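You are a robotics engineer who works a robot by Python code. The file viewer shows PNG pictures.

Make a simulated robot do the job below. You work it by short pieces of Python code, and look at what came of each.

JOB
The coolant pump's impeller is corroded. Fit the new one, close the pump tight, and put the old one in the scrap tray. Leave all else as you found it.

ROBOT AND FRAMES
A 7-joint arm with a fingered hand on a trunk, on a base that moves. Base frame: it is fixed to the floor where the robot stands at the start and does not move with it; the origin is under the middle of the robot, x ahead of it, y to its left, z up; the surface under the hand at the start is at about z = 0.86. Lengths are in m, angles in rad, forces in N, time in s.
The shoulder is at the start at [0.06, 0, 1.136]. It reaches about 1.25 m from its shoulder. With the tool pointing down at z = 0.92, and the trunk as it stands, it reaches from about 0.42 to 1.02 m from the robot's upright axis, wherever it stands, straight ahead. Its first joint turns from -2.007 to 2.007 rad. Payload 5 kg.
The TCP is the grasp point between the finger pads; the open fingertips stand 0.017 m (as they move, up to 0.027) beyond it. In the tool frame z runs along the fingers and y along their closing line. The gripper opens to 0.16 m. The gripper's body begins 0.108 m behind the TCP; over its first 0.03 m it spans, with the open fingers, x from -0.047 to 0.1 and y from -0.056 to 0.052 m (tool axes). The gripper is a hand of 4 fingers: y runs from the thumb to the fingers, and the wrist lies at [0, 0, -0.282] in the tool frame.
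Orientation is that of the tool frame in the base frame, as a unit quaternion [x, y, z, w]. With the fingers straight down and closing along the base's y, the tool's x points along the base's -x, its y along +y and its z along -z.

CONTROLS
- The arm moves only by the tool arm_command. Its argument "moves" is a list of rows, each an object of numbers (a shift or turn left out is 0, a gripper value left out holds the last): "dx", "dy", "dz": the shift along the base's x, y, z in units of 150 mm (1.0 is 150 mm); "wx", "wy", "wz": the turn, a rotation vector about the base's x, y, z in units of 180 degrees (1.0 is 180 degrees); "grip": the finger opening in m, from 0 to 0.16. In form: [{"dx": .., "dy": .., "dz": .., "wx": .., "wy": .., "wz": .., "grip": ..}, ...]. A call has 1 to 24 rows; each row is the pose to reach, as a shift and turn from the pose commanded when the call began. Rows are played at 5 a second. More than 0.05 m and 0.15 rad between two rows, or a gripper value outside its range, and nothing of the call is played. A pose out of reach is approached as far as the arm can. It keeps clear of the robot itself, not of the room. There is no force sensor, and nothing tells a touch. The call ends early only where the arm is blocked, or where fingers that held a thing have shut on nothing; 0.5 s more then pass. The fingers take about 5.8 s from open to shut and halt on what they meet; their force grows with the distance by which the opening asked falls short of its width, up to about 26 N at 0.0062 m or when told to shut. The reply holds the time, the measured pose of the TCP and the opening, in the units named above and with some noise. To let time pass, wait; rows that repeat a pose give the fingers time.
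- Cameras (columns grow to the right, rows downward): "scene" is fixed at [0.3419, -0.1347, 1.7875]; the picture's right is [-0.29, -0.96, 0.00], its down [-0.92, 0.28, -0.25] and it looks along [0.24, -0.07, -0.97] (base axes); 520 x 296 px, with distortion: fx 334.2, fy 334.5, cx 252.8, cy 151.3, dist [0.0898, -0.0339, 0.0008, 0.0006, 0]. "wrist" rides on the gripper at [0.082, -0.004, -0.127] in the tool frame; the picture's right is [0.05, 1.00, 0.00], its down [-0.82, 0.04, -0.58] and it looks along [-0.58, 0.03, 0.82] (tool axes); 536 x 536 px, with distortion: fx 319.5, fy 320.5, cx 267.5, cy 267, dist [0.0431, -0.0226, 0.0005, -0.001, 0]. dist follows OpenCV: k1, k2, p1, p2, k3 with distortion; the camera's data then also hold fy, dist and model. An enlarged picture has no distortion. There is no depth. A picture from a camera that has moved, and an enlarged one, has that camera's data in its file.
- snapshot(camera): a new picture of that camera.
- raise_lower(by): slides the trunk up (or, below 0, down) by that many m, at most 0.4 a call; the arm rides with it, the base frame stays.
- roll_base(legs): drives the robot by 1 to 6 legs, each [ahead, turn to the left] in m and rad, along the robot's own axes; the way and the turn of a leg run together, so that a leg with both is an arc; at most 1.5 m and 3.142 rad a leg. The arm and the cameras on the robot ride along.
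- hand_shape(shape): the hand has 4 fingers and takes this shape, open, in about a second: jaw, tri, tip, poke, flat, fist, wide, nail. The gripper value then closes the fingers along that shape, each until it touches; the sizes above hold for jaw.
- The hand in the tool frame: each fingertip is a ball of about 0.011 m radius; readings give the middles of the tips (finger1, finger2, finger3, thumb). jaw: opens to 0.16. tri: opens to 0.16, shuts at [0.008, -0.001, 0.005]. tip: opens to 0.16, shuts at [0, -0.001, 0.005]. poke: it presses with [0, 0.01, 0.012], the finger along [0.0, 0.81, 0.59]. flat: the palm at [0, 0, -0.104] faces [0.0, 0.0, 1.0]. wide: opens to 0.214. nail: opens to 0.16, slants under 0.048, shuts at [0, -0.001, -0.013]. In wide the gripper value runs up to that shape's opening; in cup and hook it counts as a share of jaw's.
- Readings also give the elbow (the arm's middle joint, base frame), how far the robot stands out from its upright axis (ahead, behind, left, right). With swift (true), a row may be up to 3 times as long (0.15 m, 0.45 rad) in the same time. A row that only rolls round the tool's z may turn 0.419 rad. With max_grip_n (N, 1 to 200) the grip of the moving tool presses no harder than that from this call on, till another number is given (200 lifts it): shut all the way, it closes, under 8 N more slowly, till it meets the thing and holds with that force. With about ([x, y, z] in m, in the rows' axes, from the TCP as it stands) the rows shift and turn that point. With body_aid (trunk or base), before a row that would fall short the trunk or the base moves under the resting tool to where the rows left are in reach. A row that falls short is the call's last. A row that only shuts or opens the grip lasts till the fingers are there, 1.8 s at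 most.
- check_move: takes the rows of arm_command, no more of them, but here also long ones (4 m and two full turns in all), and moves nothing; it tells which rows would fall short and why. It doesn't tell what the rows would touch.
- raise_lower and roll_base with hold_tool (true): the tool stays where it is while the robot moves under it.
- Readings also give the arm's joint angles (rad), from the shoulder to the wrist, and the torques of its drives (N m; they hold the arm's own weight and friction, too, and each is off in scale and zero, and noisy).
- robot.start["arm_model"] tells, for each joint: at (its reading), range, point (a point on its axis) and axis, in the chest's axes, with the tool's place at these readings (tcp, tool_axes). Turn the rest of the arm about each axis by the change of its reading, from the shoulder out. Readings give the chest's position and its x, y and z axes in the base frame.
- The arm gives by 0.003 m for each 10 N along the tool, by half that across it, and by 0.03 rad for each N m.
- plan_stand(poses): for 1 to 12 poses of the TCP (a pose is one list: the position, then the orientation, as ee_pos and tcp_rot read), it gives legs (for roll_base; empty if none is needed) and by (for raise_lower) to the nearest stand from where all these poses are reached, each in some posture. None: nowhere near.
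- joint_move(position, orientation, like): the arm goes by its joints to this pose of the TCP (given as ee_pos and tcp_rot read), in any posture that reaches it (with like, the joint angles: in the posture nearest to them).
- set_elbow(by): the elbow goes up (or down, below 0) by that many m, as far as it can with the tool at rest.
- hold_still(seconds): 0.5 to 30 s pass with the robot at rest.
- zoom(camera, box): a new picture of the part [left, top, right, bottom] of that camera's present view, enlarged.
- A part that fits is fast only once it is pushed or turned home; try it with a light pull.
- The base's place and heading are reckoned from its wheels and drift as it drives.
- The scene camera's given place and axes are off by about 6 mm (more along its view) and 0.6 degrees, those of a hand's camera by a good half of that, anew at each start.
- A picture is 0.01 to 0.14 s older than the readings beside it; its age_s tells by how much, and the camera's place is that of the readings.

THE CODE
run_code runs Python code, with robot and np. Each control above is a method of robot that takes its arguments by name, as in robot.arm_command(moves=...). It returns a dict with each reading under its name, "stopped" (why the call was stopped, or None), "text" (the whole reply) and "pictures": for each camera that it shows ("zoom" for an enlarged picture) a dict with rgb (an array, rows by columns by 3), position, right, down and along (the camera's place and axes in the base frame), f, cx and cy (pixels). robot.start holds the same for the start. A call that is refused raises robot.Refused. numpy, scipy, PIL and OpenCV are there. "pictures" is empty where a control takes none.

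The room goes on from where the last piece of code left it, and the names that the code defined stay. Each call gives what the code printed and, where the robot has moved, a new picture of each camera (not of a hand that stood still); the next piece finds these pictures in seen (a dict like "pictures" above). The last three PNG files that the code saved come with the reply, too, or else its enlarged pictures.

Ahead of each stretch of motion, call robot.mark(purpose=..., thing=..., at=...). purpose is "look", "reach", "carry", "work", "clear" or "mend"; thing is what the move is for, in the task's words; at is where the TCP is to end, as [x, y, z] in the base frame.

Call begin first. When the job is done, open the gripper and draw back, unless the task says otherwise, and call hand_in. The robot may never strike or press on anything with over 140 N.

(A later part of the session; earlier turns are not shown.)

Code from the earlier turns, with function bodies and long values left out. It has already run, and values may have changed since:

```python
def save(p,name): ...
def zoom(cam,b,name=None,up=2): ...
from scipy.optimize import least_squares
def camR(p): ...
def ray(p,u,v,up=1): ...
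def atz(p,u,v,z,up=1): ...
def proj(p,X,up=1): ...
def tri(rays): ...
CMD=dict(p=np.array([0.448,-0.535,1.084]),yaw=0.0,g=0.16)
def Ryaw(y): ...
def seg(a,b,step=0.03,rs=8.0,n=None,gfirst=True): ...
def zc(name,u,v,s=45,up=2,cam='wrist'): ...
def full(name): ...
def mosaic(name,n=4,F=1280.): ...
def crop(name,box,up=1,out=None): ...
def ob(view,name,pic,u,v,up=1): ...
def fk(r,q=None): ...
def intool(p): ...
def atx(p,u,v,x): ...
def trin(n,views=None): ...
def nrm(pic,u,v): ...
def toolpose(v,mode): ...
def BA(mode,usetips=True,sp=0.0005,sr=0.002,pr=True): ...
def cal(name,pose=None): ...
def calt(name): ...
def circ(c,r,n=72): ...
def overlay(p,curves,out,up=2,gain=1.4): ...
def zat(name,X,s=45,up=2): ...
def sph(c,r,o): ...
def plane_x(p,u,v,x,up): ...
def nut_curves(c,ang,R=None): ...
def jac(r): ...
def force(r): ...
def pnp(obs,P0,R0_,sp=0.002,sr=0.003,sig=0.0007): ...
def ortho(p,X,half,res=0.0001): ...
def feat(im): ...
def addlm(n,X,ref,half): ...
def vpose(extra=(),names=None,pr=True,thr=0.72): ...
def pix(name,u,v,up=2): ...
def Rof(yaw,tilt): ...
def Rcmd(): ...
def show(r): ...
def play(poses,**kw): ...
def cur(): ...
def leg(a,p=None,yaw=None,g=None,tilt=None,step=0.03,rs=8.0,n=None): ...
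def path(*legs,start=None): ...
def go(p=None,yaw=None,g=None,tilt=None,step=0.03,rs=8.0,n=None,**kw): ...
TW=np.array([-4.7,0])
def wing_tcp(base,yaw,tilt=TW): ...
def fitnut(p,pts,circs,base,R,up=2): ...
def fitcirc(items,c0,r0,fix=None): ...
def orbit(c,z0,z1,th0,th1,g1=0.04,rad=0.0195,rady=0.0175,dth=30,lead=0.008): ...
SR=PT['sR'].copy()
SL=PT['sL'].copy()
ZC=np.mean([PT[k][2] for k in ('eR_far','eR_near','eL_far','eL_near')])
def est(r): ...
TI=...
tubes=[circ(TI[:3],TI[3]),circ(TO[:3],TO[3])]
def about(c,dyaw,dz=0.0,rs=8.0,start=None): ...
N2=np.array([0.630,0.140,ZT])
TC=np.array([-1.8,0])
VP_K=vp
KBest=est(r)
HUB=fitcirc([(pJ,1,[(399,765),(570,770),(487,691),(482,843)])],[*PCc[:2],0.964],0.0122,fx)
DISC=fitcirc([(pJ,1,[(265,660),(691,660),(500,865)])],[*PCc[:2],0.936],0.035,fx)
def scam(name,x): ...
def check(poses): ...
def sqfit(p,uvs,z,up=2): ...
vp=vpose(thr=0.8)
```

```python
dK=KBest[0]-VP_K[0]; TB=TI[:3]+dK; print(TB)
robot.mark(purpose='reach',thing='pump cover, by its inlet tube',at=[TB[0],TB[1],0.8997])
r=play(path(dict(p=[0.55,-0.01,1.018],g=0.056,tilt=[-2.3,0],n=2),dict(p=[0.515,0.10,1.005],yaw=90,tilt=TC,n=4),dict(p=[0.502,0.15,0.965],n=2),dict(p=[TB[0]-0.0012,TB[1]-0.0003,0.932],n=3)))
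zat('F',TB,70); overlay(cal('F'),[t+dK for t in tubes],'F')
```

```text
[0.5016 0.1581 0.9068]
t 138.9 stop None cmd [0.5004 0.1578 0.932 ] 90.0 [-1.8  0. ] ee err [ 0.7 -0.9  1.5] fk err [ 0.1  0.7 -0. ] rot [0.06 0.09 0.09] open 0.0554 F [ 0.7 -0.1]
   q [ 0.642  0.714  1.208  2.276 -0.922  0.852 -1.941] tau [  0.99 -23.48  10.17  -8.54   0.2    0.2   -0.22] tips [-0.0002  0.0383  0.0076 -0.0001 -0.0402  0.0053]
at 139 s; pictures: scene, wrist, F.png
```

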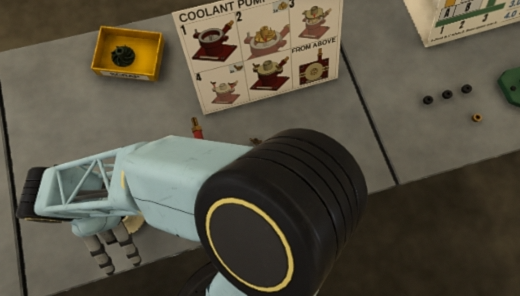

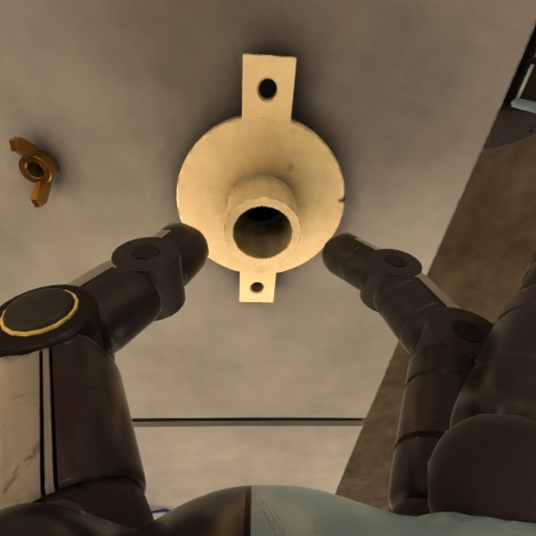

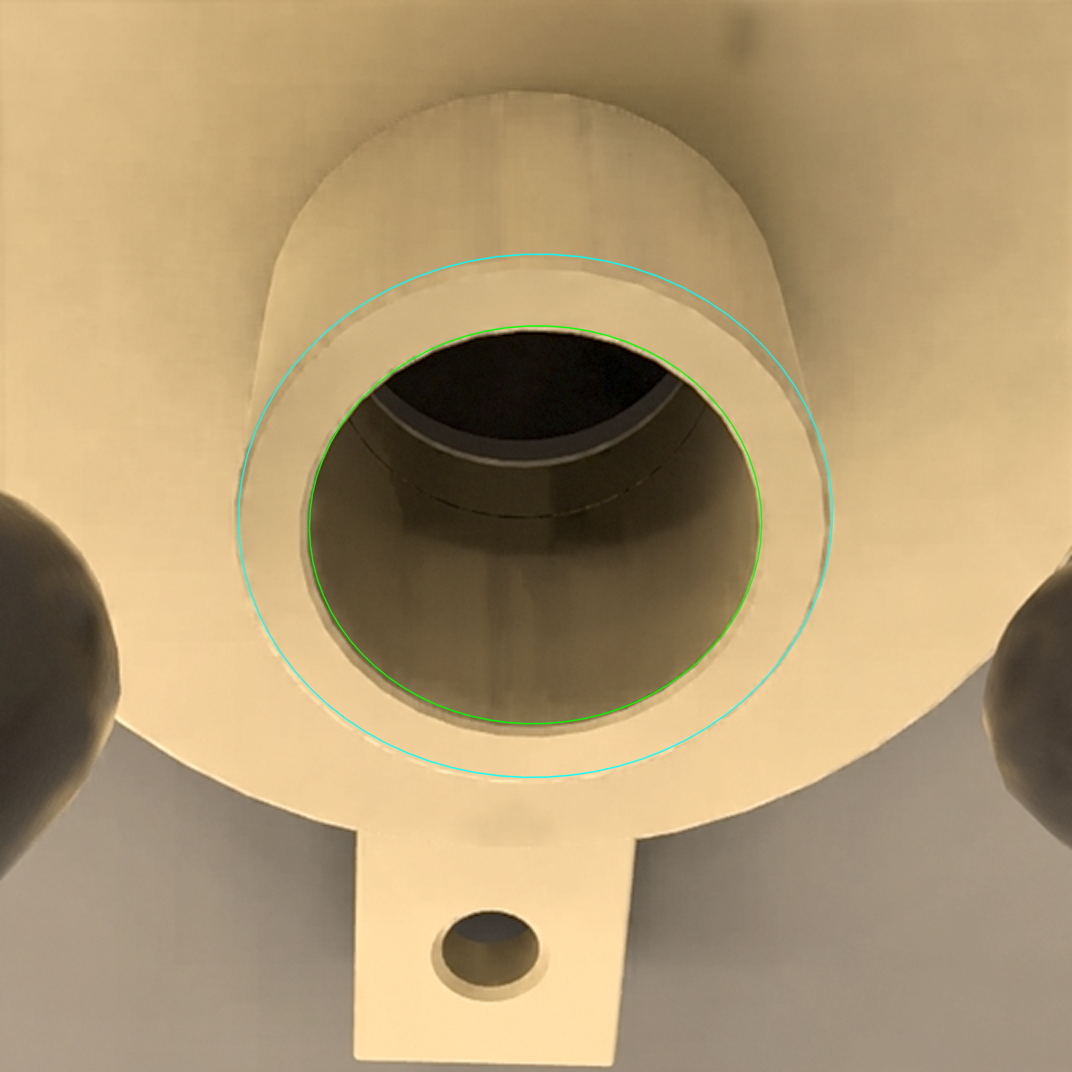

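```python
zat('N2c',N2+[0,0.002,0.012],45)
r=go([0.501,0.1584,0.8992],g=0.053,step=0.011)
full('F'); overlay(cal('F'),[t+dK for t in tubes+[circ(np.r_[SR[:2],ZC],0.0056),circ(np.r_[SL[:2],ZC],0.0056)]],'F'); print((est(r)[0]-TB)*1e3)
zc('F2',272,100,45)
```

```text
t 139.9 stop None cmd [0.501  0.1584 0.8992] 90.0 [-1.8  0. ] ee err [ 0.8  0.  -1.4] fk err [ 0.6  2.  -1.1] rot [0.09 0.09 0.27] open 0.0523 F [ 1.2 -0.4]
   q [ 0.579  0.752  1.124  2.283 -0.997  0.803 -1.89 ] tau [ -0.24 -24.63   9.66  -5.68   0.31   0.16  -0.12] tips [ 0.0007  0.0375  0.006   0.     -0.0392  0.0043]
[ 0.1031  1.0865 -8.8559]
at 140 s; pictures: scene, wrist, N2c.png, F.png, F2.png
```

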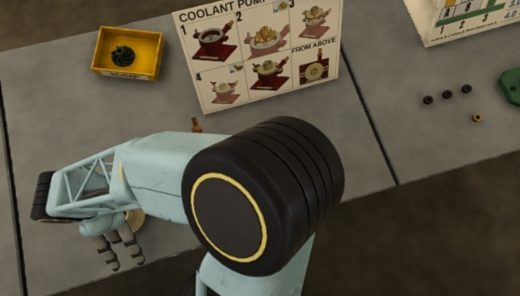

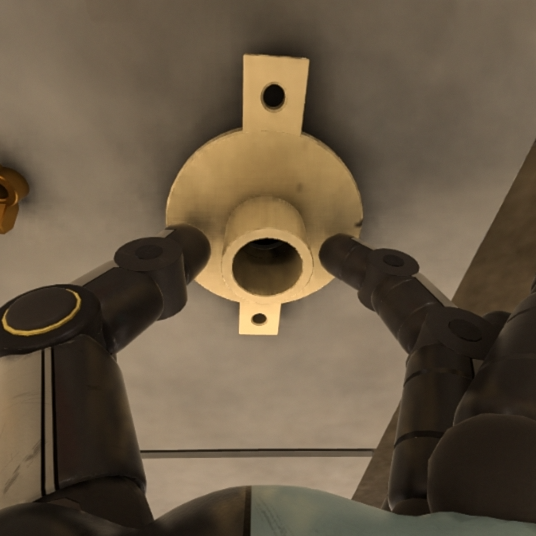

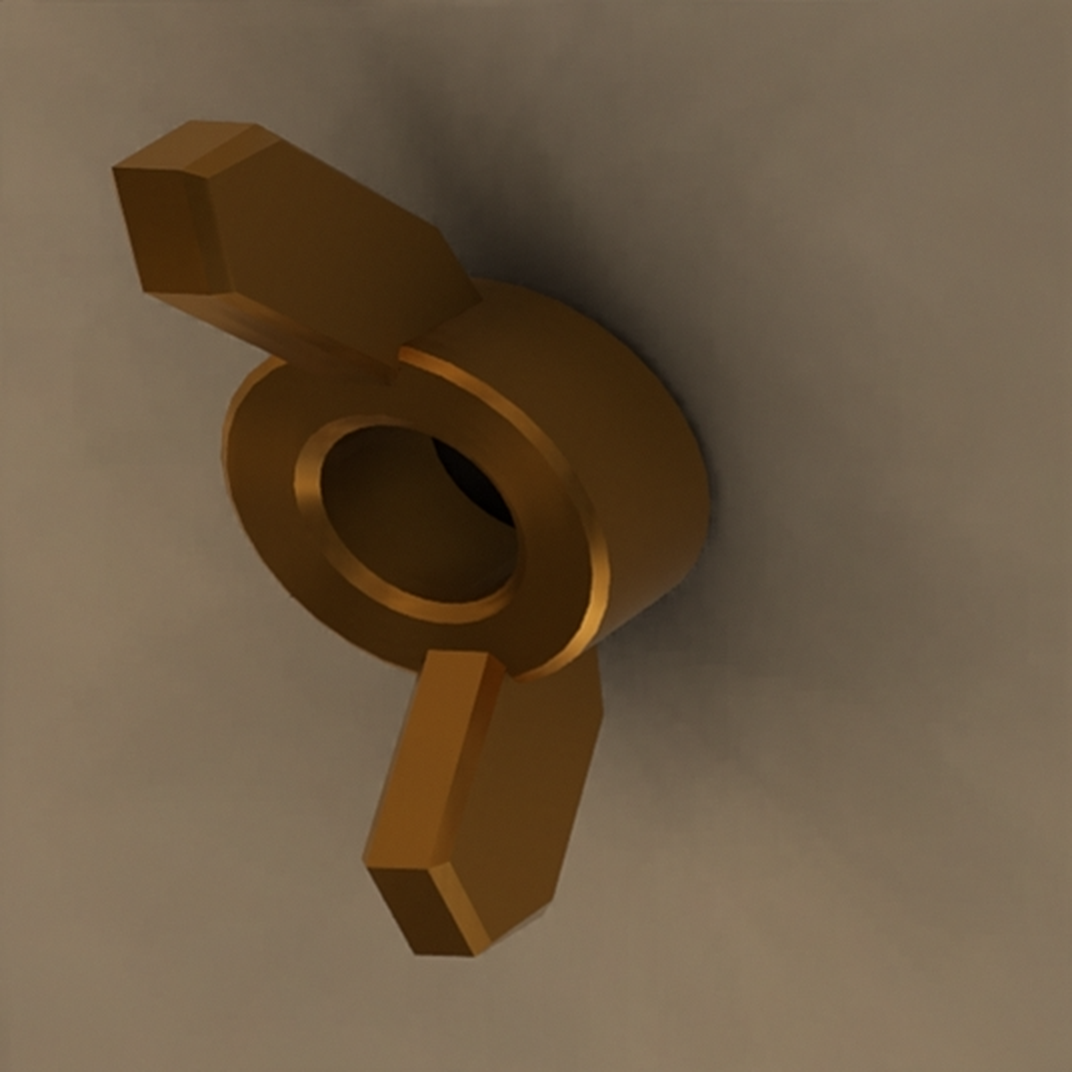

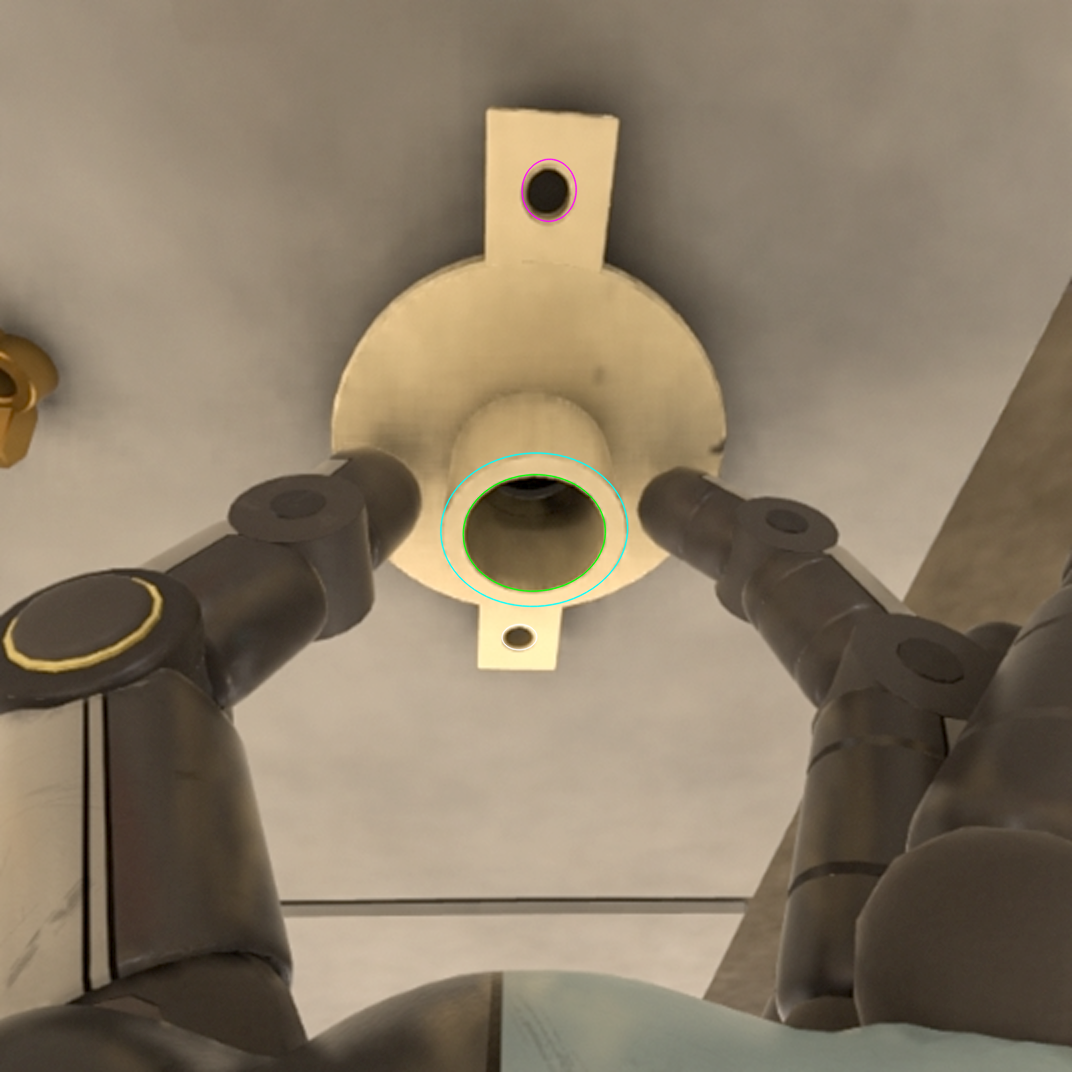

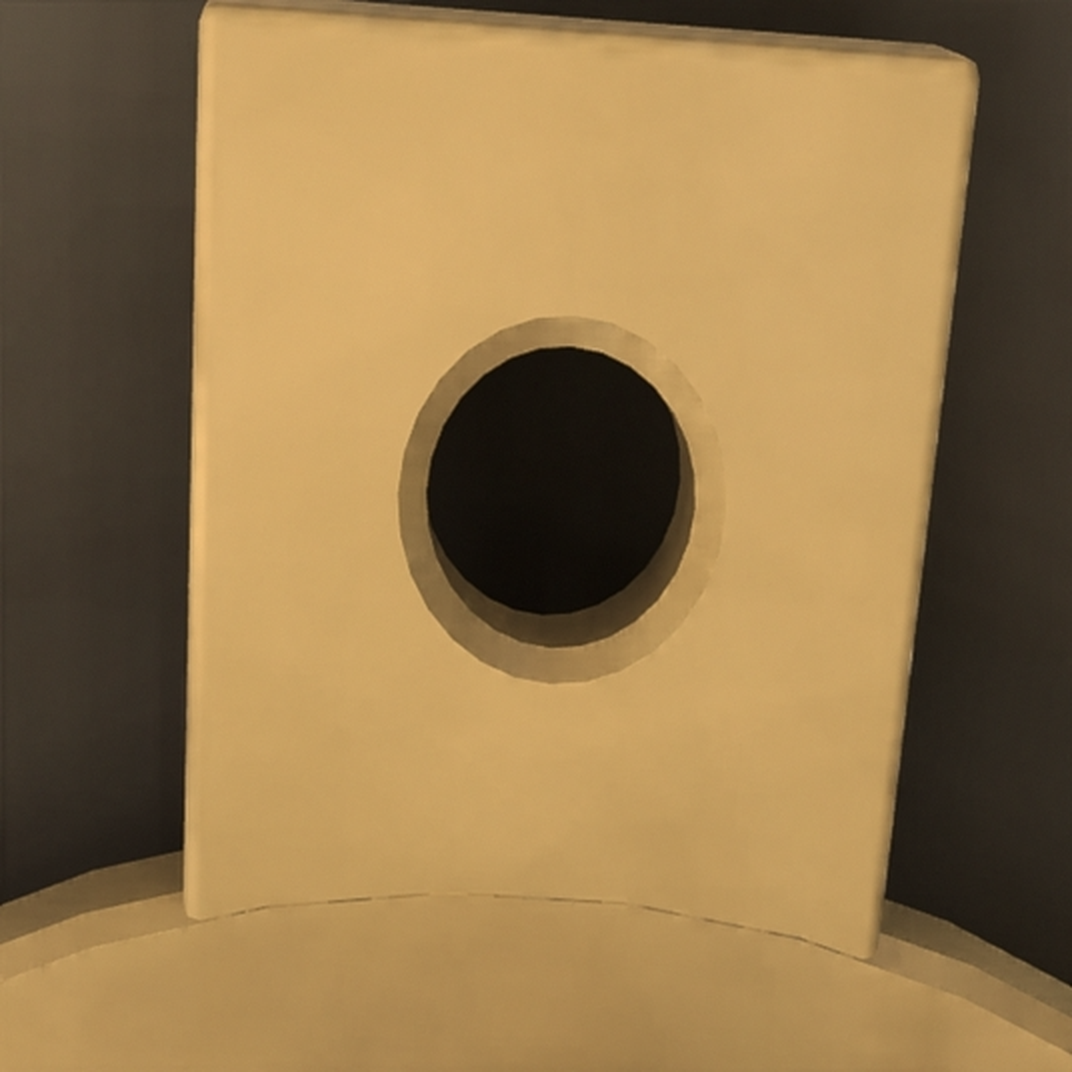

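```python
r=go(g=0.0,n=1,max_grip_n=22)
robot.mark(purpose='carry',thing='pump cover back onto its studs',at=[0.563,-0.0565,0.987])
r=play(path(dict(p=CMD['p']+[0,0,0.02],n=2),dict(p=[0.503,0.15,0.99],n=3),dict(p=[0.515,0.105,1.033],n=3),dict(p=[0.555,-0.03,1.035],n=5),dict(p=[0.5624,-0.0568,1.028],n=3),dict(p=[0.5624,-0.0566,1.013],n=3)))
zat('KR2',SR+[0,0,0.008],45);zat('KL2',SL+[0,0,0.008],45); vp=vpose(thr=0.8)
```

```text
t 142.1 stop None cmd [0.501  0.1584 0.8992] 90.0 [-1.8  0. ] ee err [ 0.8 -0.1 -1.5] fk err [ 1.   0.2 -1.8] rot [0.05 0.11 0.09] open 0.0358 F [0.1 0.3]
   q [ 0.581  0.752  1.122  2.283 -0.997  0.803 -1.89 ] tau [  0.31 -27.02  10.    -8.59   0.05   0.23  -0.12] tips [-0.0004  0.0275  0.0056 -0.0002 -0.0312  0.0047]
t 146.3 stop None cmd [ 0.5624 -0.0566  1.013 ] 90.0 [-1.8  0. ] ee err [ 1.  -0.4  0.3] fk err [ 1.9  1.6 -0.2] rot [0.11 0.08 0.09] open 0.0353 F [ 0.5 -0.6]
   q [ 1.168  0.75   1.401  2.135 -0.853  1.084 -2.449] tau [  0.47 -26.08  13.88 -11.56   0.24   0.14  -0.13] tips [-0.0004  0.0275  0.0056 -0.0002 -0.0312  0.0047]
vpose [ 0.5633 -0.0567  1.0129] vs cmd [ 0.9 -0.1 -0.1] vs est [-0.5 -0.5 -0.2] rot [0.13 0.1  0.11] [('bRfar 0.92', 0.4), ('bRnear 0.87', 1.8), ('lab2 0.87', 0.5), ('txt0 1.00', 0.5), ('k1 0.81', 0.1)]
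at 146 s; pictures: scene, wrist, KR2.png, KL2.png
```

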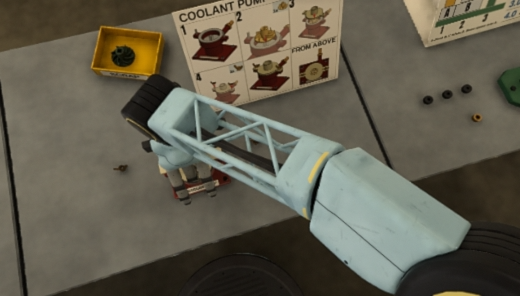

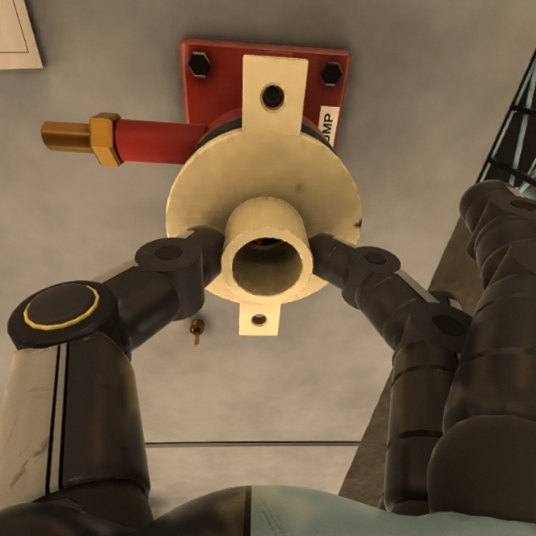

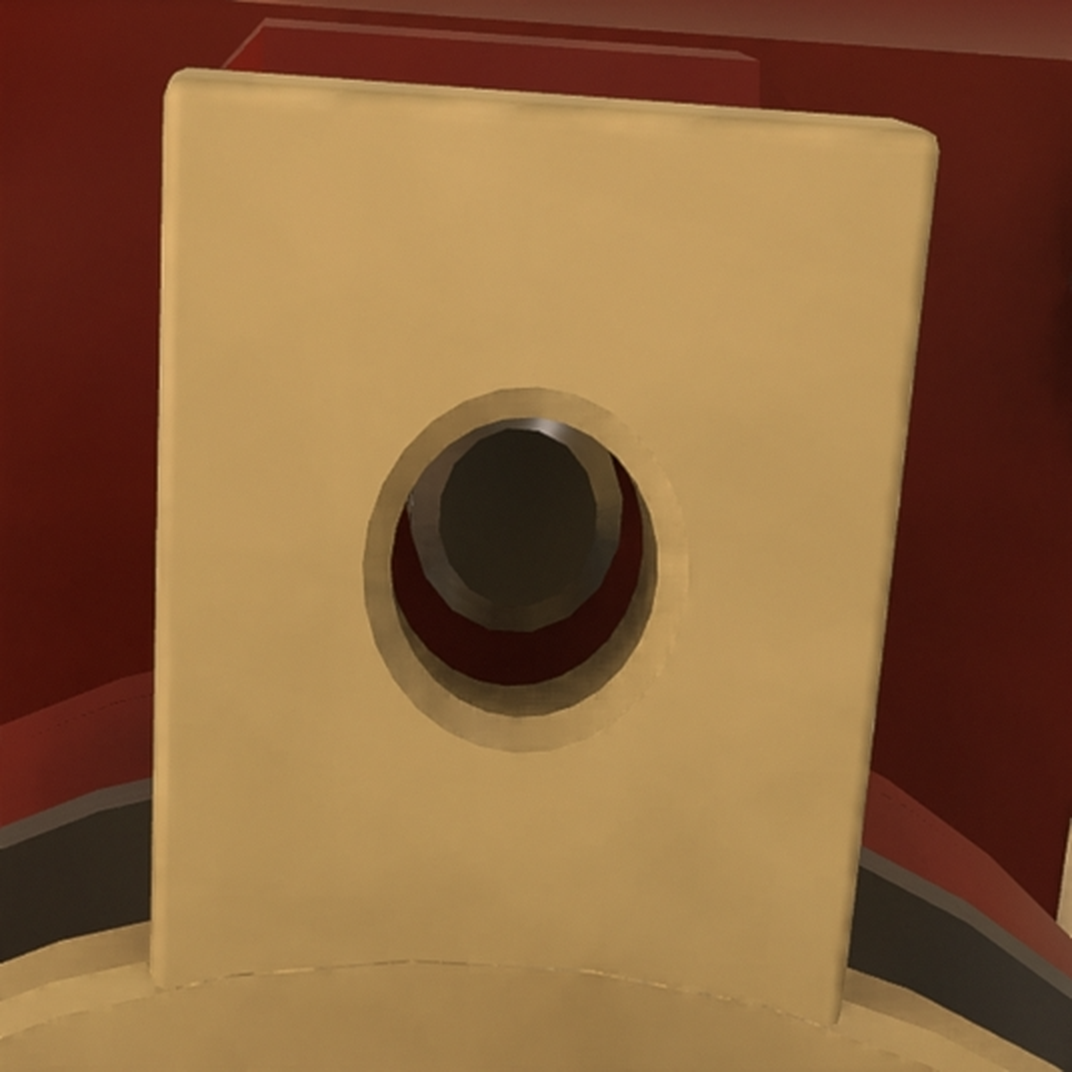

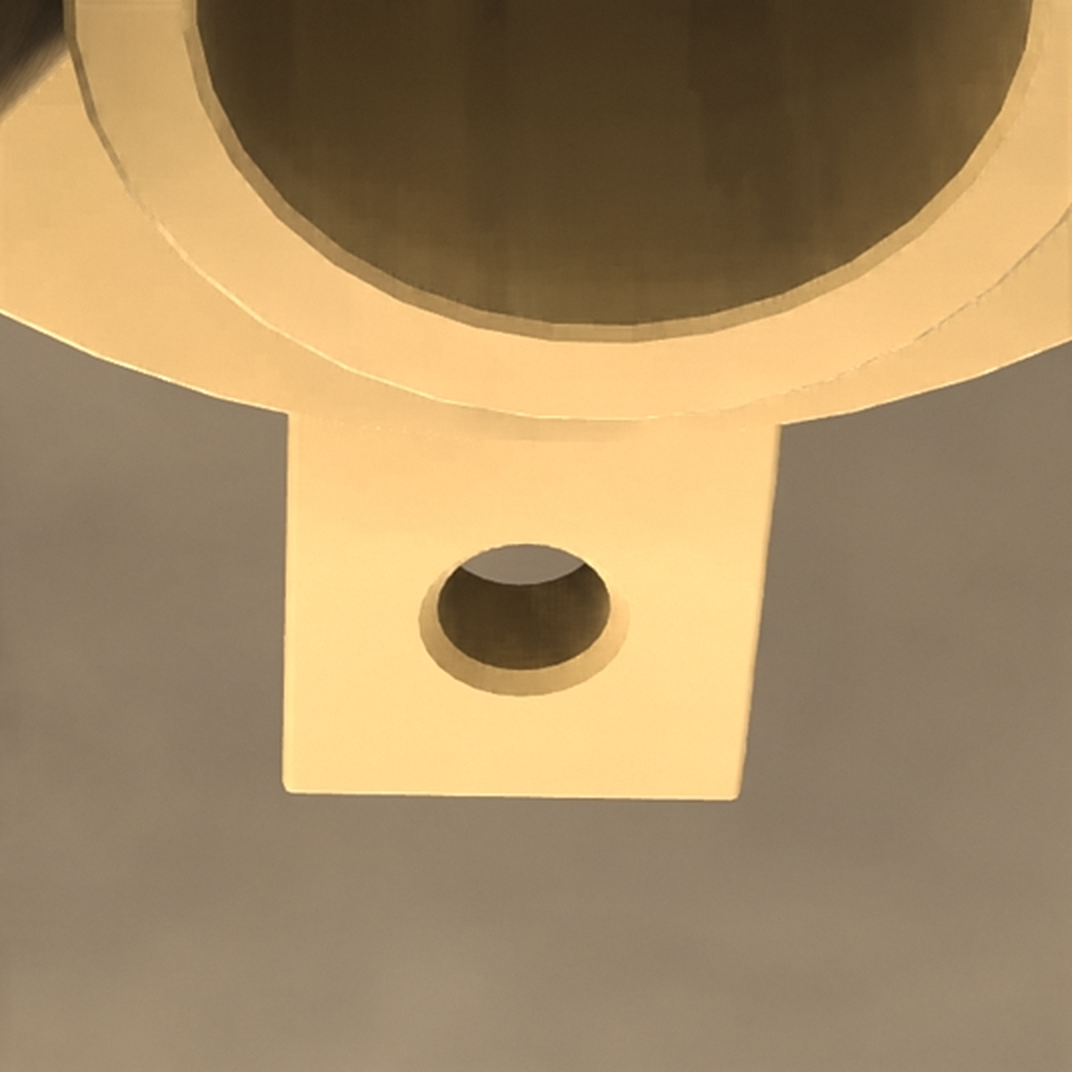

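```python
vp=vpose([(SR,pix('KR2',518,515))],thr=0.8)
def holes(vp,nr,uvr,nl,uvl,zr):
    a=atz(cal(nr,vp),*uvr,zr,2); o,d=ray(cal(nl,vp),*uvl,2)
    t=least_squares(lambda t:[np.linalg.norm(o+d*t[0]-a)-0.1273],[0.2]).x[0]; return a,o+d*t
a,b=holes(VP_K,'KR',(531,577),'KL',(524,528),ZC); print('seated ref',(a-SR)*1e3,(b-SL)*1e3)
a,b=holes(vp,'KR2',(526,572),'KL2',(524,622),vp[0][2]-0.0238); print('now',(a-SR)*1e3,(b-SL)*1e3)
```

```text
vpose [ 0.5635 -0.0566  1.013 ] vs cmd [ 1.1 -0.  -0. ] vs est [-0.2 -0.4 -0.1] rot [0.09 0.19 0.12] [('x', 0.2), ('bRfar 0.92', 0.8), ('bRnear 0.87', 1.7), ('lab2 0.87', 0.5), ('txt0 1.00', 0.4), ('k1 0.81', 0.1)]
seated ref [ -0.3313   0.8074 -13.1213] [  0.1254   0.7891 -12.1353]
now [ 0.3132  0.1943 12.9311] [ 0.4183  0.1795 13.8158]
at 146 s; pictures: 623_zoom.png, 624_zoom.png, 625_zoom.png
```

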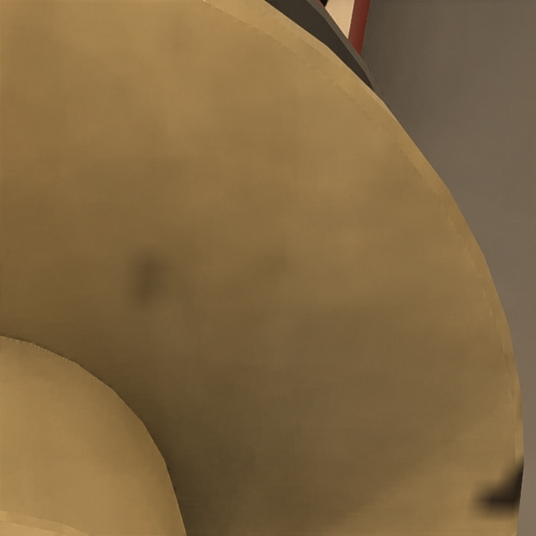

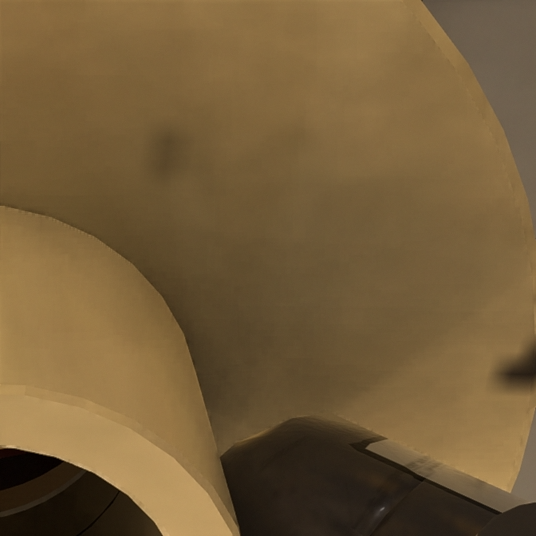

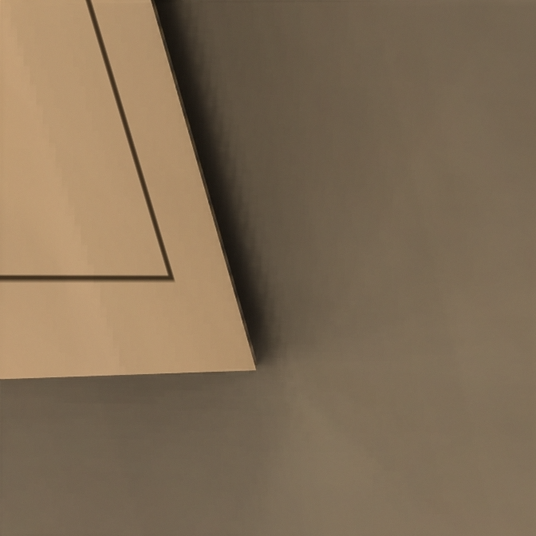

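```python
r=go([0.5621,-0.0565,0.999],n=6)
zat('KR2',SR,45);zat('KL2',SL,45); vp=vpose(thr=0.8)
```

```text
t 147.9 stop None cmd [ 0.5621 -0.0565  0.999 ] 90.0 [-1.8  0. ] ee err [ 1.1 -1.2  0.8] fk err [ 2.3  1.  -0.1] rot [0.09 0.07 0.2 ] open 0.0353 F [ 1.4 -0.5]
   q [ 1.152  0.761  1.374  2.145 -0.876  1.063 -2.436] tau [  0.62 -25.28  14.83 -11.36   0.37   0.37  -0.1 ] tips [-0.0004  0.0275  0.0056 -0.0002 -0.0312  0.0047]
vpose [ 0.5633 -0.0573  0.9994] vs cmd [ 1.2 -0.8  0.4] vs est [-0.3 -0.4 -0. ] rot [0.14 0.09 0.18] [('bRfar 0.91', 0.5), ('bRnear 0.88', 2.1), ('lab2 0.87', 0.8), ('txt0 0.99', 0.8), ('k1 0.82', 0.1)]
at 148 s; pictures: scene, wrist, KR2.png, KL2.png
```

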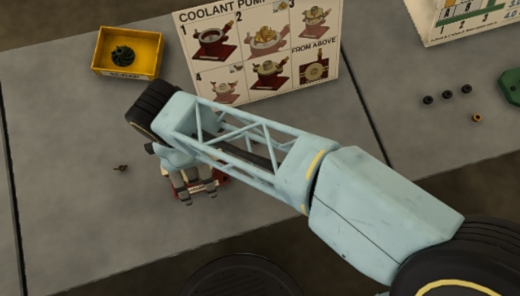

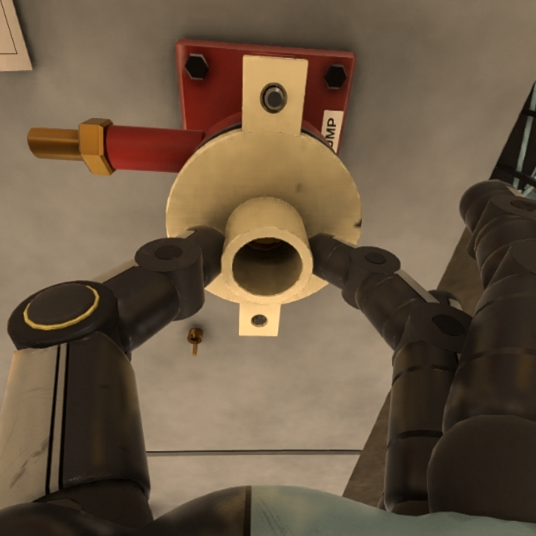

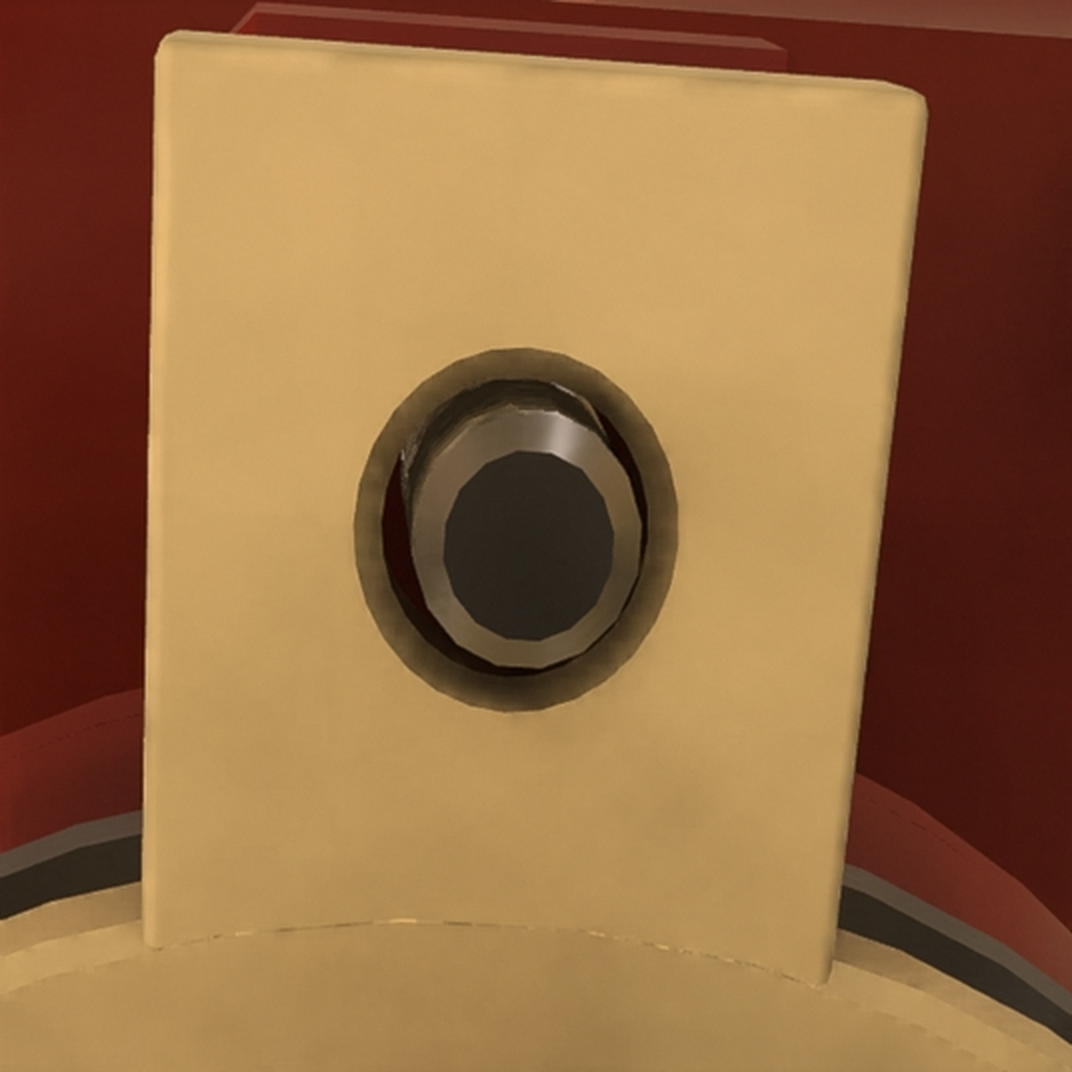

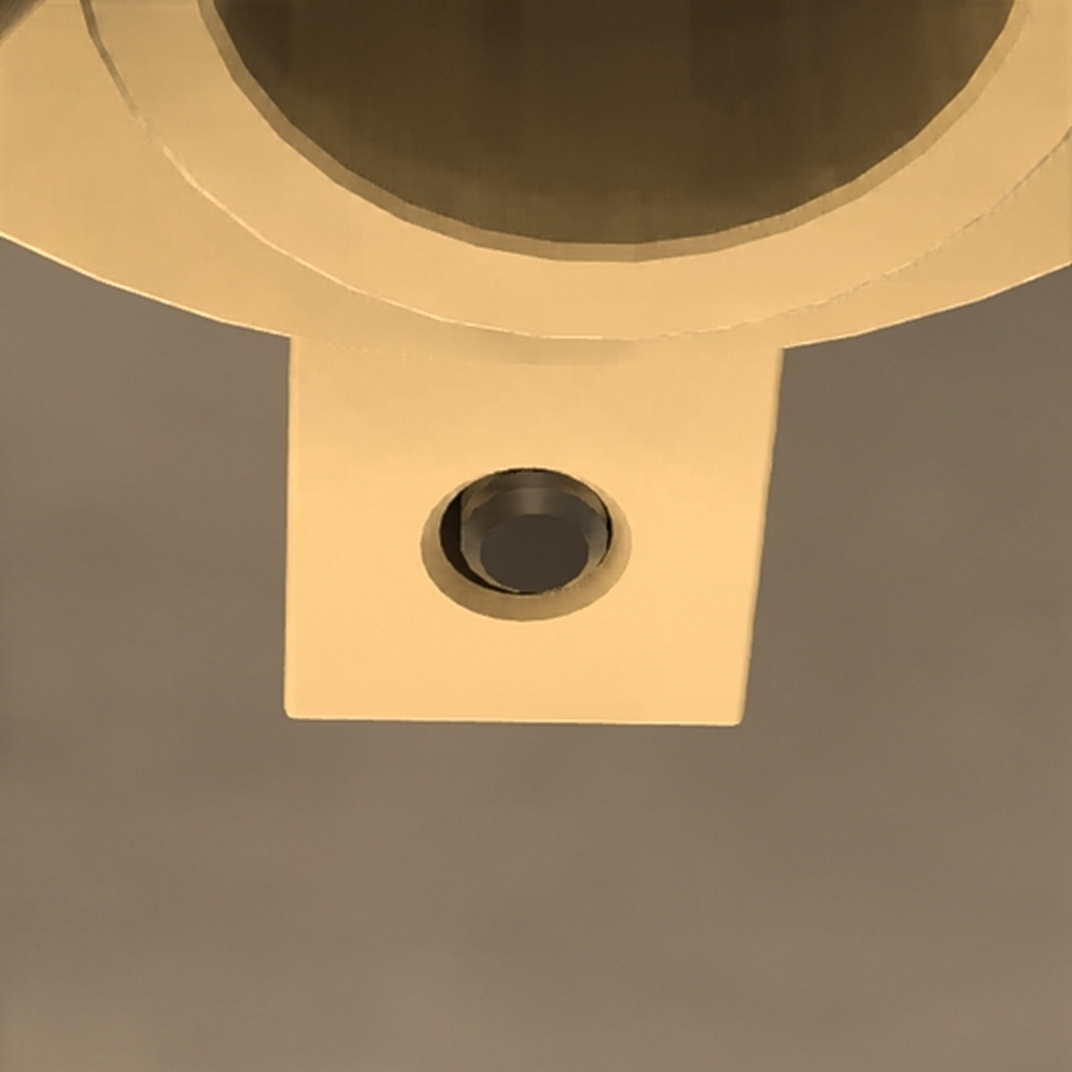

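```python
robot.mark(purpose='work',thing='pump cover: press it onto its seat',at=[0.563,-0.0567,0.987])
r=go([0.5621,-0.0562,0.9825],n=5)
zat('KR2',SR-[0,0,0.01],45);zat('KL2',SL-[0,0,0.01],45); vp=vpose(thr=0.8)
```

```text
t 149.2 stop None cmd [ 0.5621 -0.0562  0.9825] 90.0 [-1.8  0. ] ee err [-0.6  0.   4. ] fk err [ 0.5 -0.   3.3] rot [0.07 0.06 0.08] open 0.0355 F [ 0.2 -0.8]
   q [ 1.136  0.77   1.347  2.155 -0.897  1.042 -2.421] tau [ -0.64 -23.19   9.83  -8.35   0.23   0.04  -0.11] tips [-0.0004  0.0275  0.0056 -0.0004 -0.0293  0.004 ]
vpose [ 0.5625 -0.0566  0.9868] vs cmd [ 0.4 -0.4  4.3] vs est [ 0.5 -0.4  0.6] rot [0.1  0.08 0.12] [('bRfar 0.91', 0.3), ('bRnear 0.87', 2.0), ('lab2 0.87', 0.8), ('txt0 1.00', 0.5)]
at 149 s; pictures: scene, wrist, KR2.png, KL2.png
```

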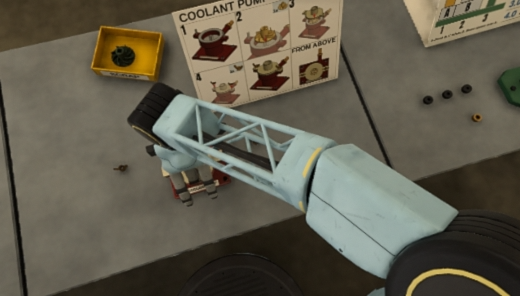

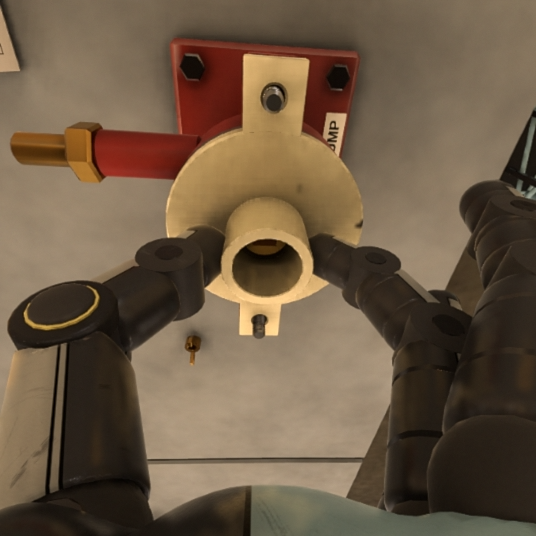

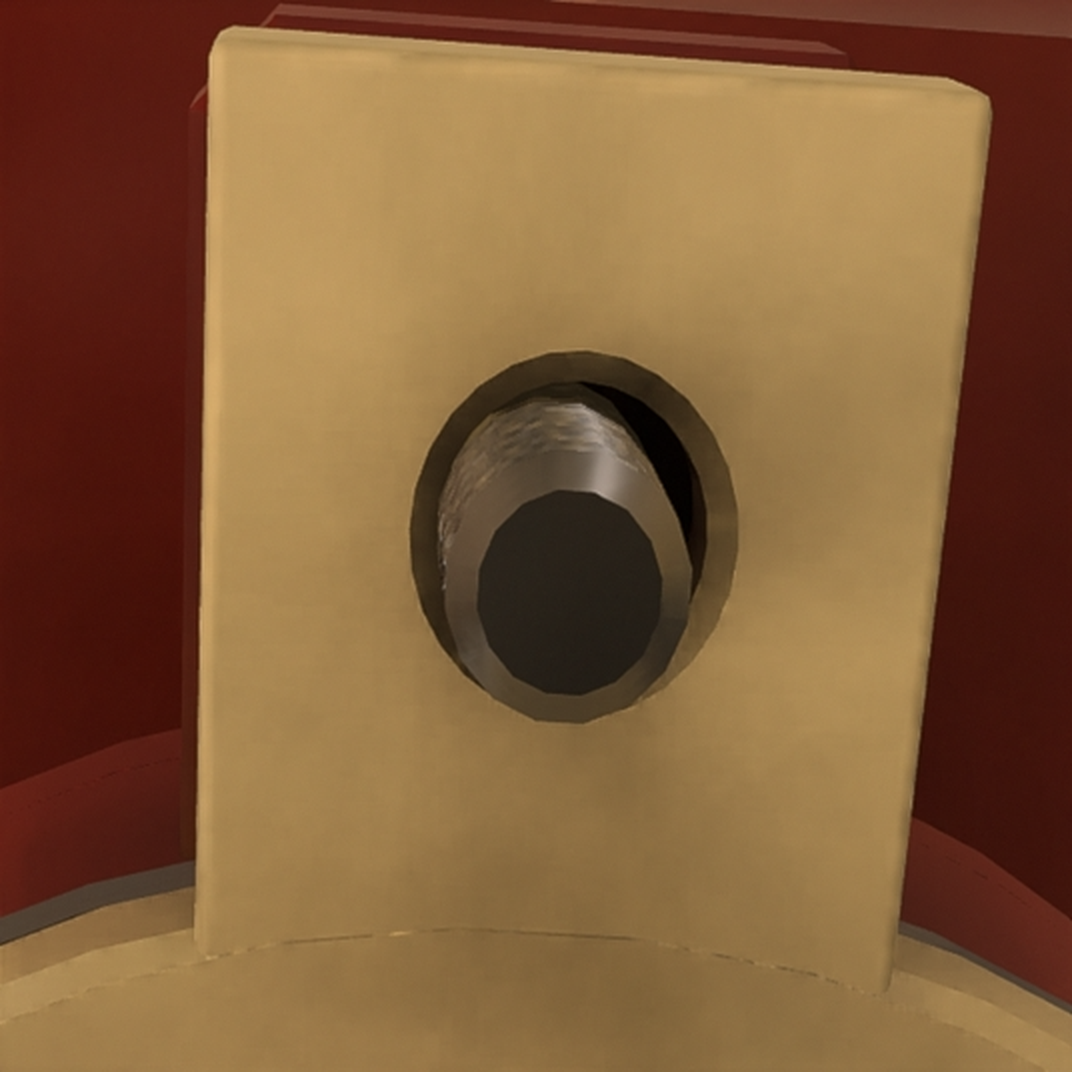

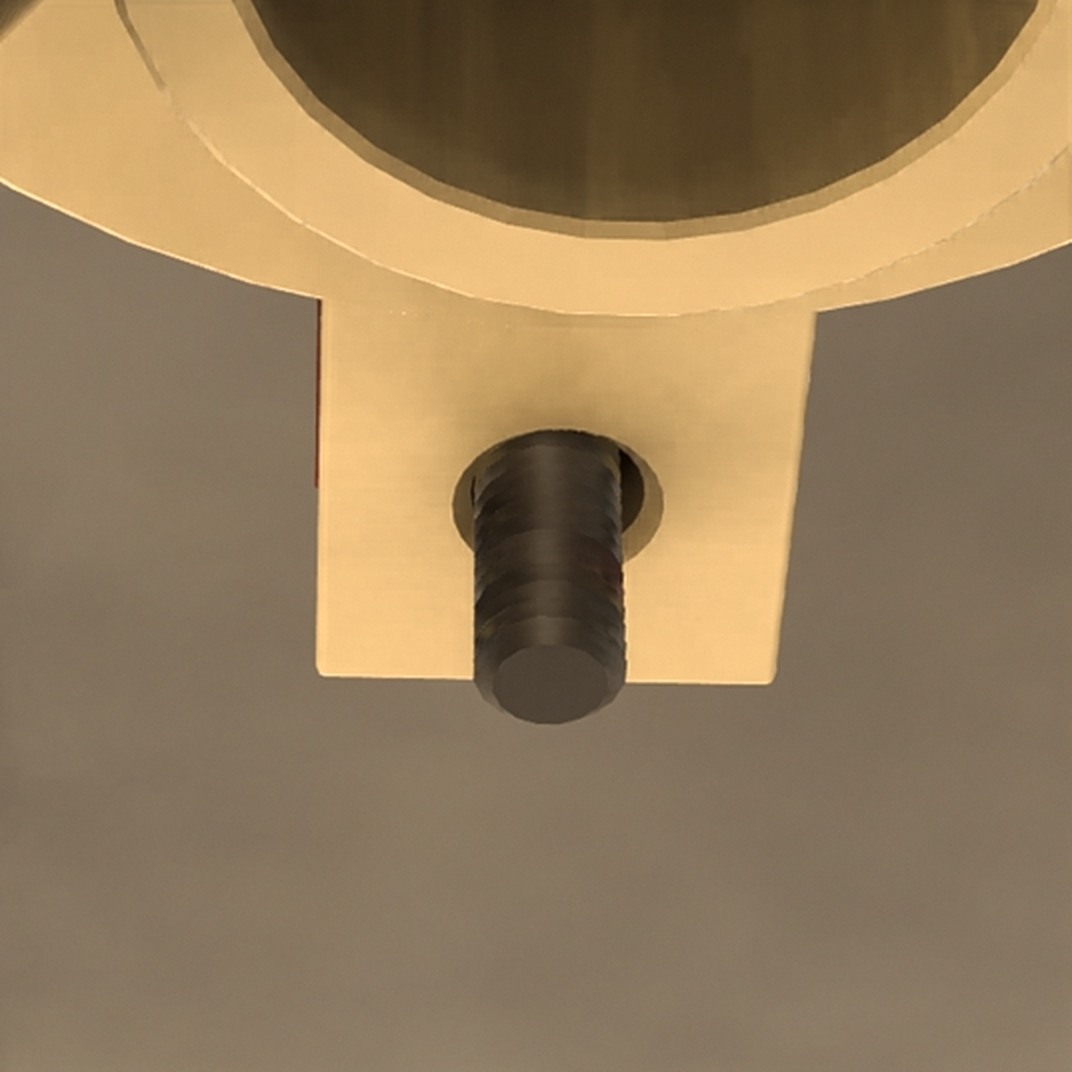

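```python
pa,pb=cal('N2'),cal('N2c')
W={n:tri([ray(pa,*u,2),ray(pb,*v,2)]) for n,u,v in [('n_out',(531,232),(150,171)),('n_in',(528,352),(181,294)),('f_root',(496,683),(457,651)),('f_in',(500,899),(399,868)),('f_out',(495,982),(444,955)),('hub',(500,555),(412,521))]}
print(W)
N2b=np.mean([W[n][0]-[0,0,h] for n,h in [('n_out',0.0196),('f_out',0.0196),('n_in',0.0208),('f_in',0.0208)]],0); a2=np.degrees(np.arctan2(*(W['f_out'][0]-W['n_out'][0])[[1,0]])); print(N2b,a2)
robot.mark(purpose='clear',thing='pump cover',at=[0.563,-0.0565,1.03])
r=play(path(dict(p=[0.5627,-0.0564,0.9865],n=2),dict(g=0.055,n=1),dict(p=[0.5627,-0.0564,1.025],n=3)))
vp=vpose(thr=0.8); zat('F',TI[:3],100); overlay(cal('F',vp),tubes+[circ(SR,0.003),circ(SL,0.003),circ(np.r_[SL[:2],ZC],0.0056)],'F')
T=wing_tcp(N2b,a2); print(T)
robot.mark(purpose='reach',thing='left wing nut on the bench',at=T.tolist())
r=play(path(dict(p=[0.572,-0.02,1.035],g=0.018,tilt=[-2.5,0],n=2),dict(p=[0.61,0.10,1.015],tilt=[-4,0],n=4),dict(p=[0.628,0.15,0.96],yaw=a2,tilt=TW,n=3),dict(p=T+[0,0,0.028],n=3)))
zat('N2d',N2b+[0,0,0.012],45); overlay(cal('N2d'),nut_curves(N2b,a2),'N2d')
```

```text
{'n_out': (array([0.6314, 0.124 , 0.8807]), [0.0, 0.0]), 'n_in': (array([0.6314, 0.129 , 0.8817]), [0.0001, 0.0001]), 'f_root': (array([0.6314, 0.1487, 0.8721]), [0.0001, 0.0001]), 'f_in': (array([0.6315, 0.1558, 0.8817]), [0.0, 0.0]), 'f_out': (array([0.6314, 0.1607, 0.8809]), [0.0, 0.0]), 'hub': (array([0.6315, 0.1423, 0.8718]), [0.0, 0.0])}
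[0.6314 0.1424 0.861 ] 89.94292273623427
t 151.9 stop None cmd [ 0.5627 -0.0564  1.025 ] 90.0 [-1.8  0. ] ee err [ 1.  -1.2  0.5] fk err [ 0.   1.4 -1.1] rot [0.13 0.09 0.18] open 0.0548 F [1.7 0. ]
   q [ 1.18   0.735  1.419  2.128 -0.829  1.096 -2.464] tau [ -0.25 -21.94  10.42  -9.25   0.31   0.53  -0.13] tips [-0.0001  0.0379  0.0063  0.0001 -0.0402  0.0039]
vpose [ 0.5633 -0.0564  1.0252] vs cmd [0.6 0.  0.2] vs est [-0.1  0.2  0.3] rot [0.16 0.09 0.16] [('bRfar 0.92', 0.6), ('bRnear 0.87', 2.0), ('lab2 0.87', 0.7), ('txt0 1.00', 0.5), ('k1 0.81', 0.2)]
[0.6318 0.1576 0.8814]
t 154.7 stop None cmd [0.6318 0.1576 0.9094] 89.9 [-4.7  0. ] ee err [2.4 1.7 1.8] fk err [1.6 2.6 0.2] rot [ 0.02 -0.04 -0.08] open 0.0189 F [ 1. -0.]
   q [ 0.532  0.923  1.112  1.927 -0.934  1.038 -2.11 ] tau [ -0.03 -32.21  13.17  -7.82   0.27   0.29  -0.14] tips [ 0.      0.0188  0.0057  0.0007 -0.0227  0.0042]
at 155 s; pictures: scene, wrist, F.png, N2d.png
```

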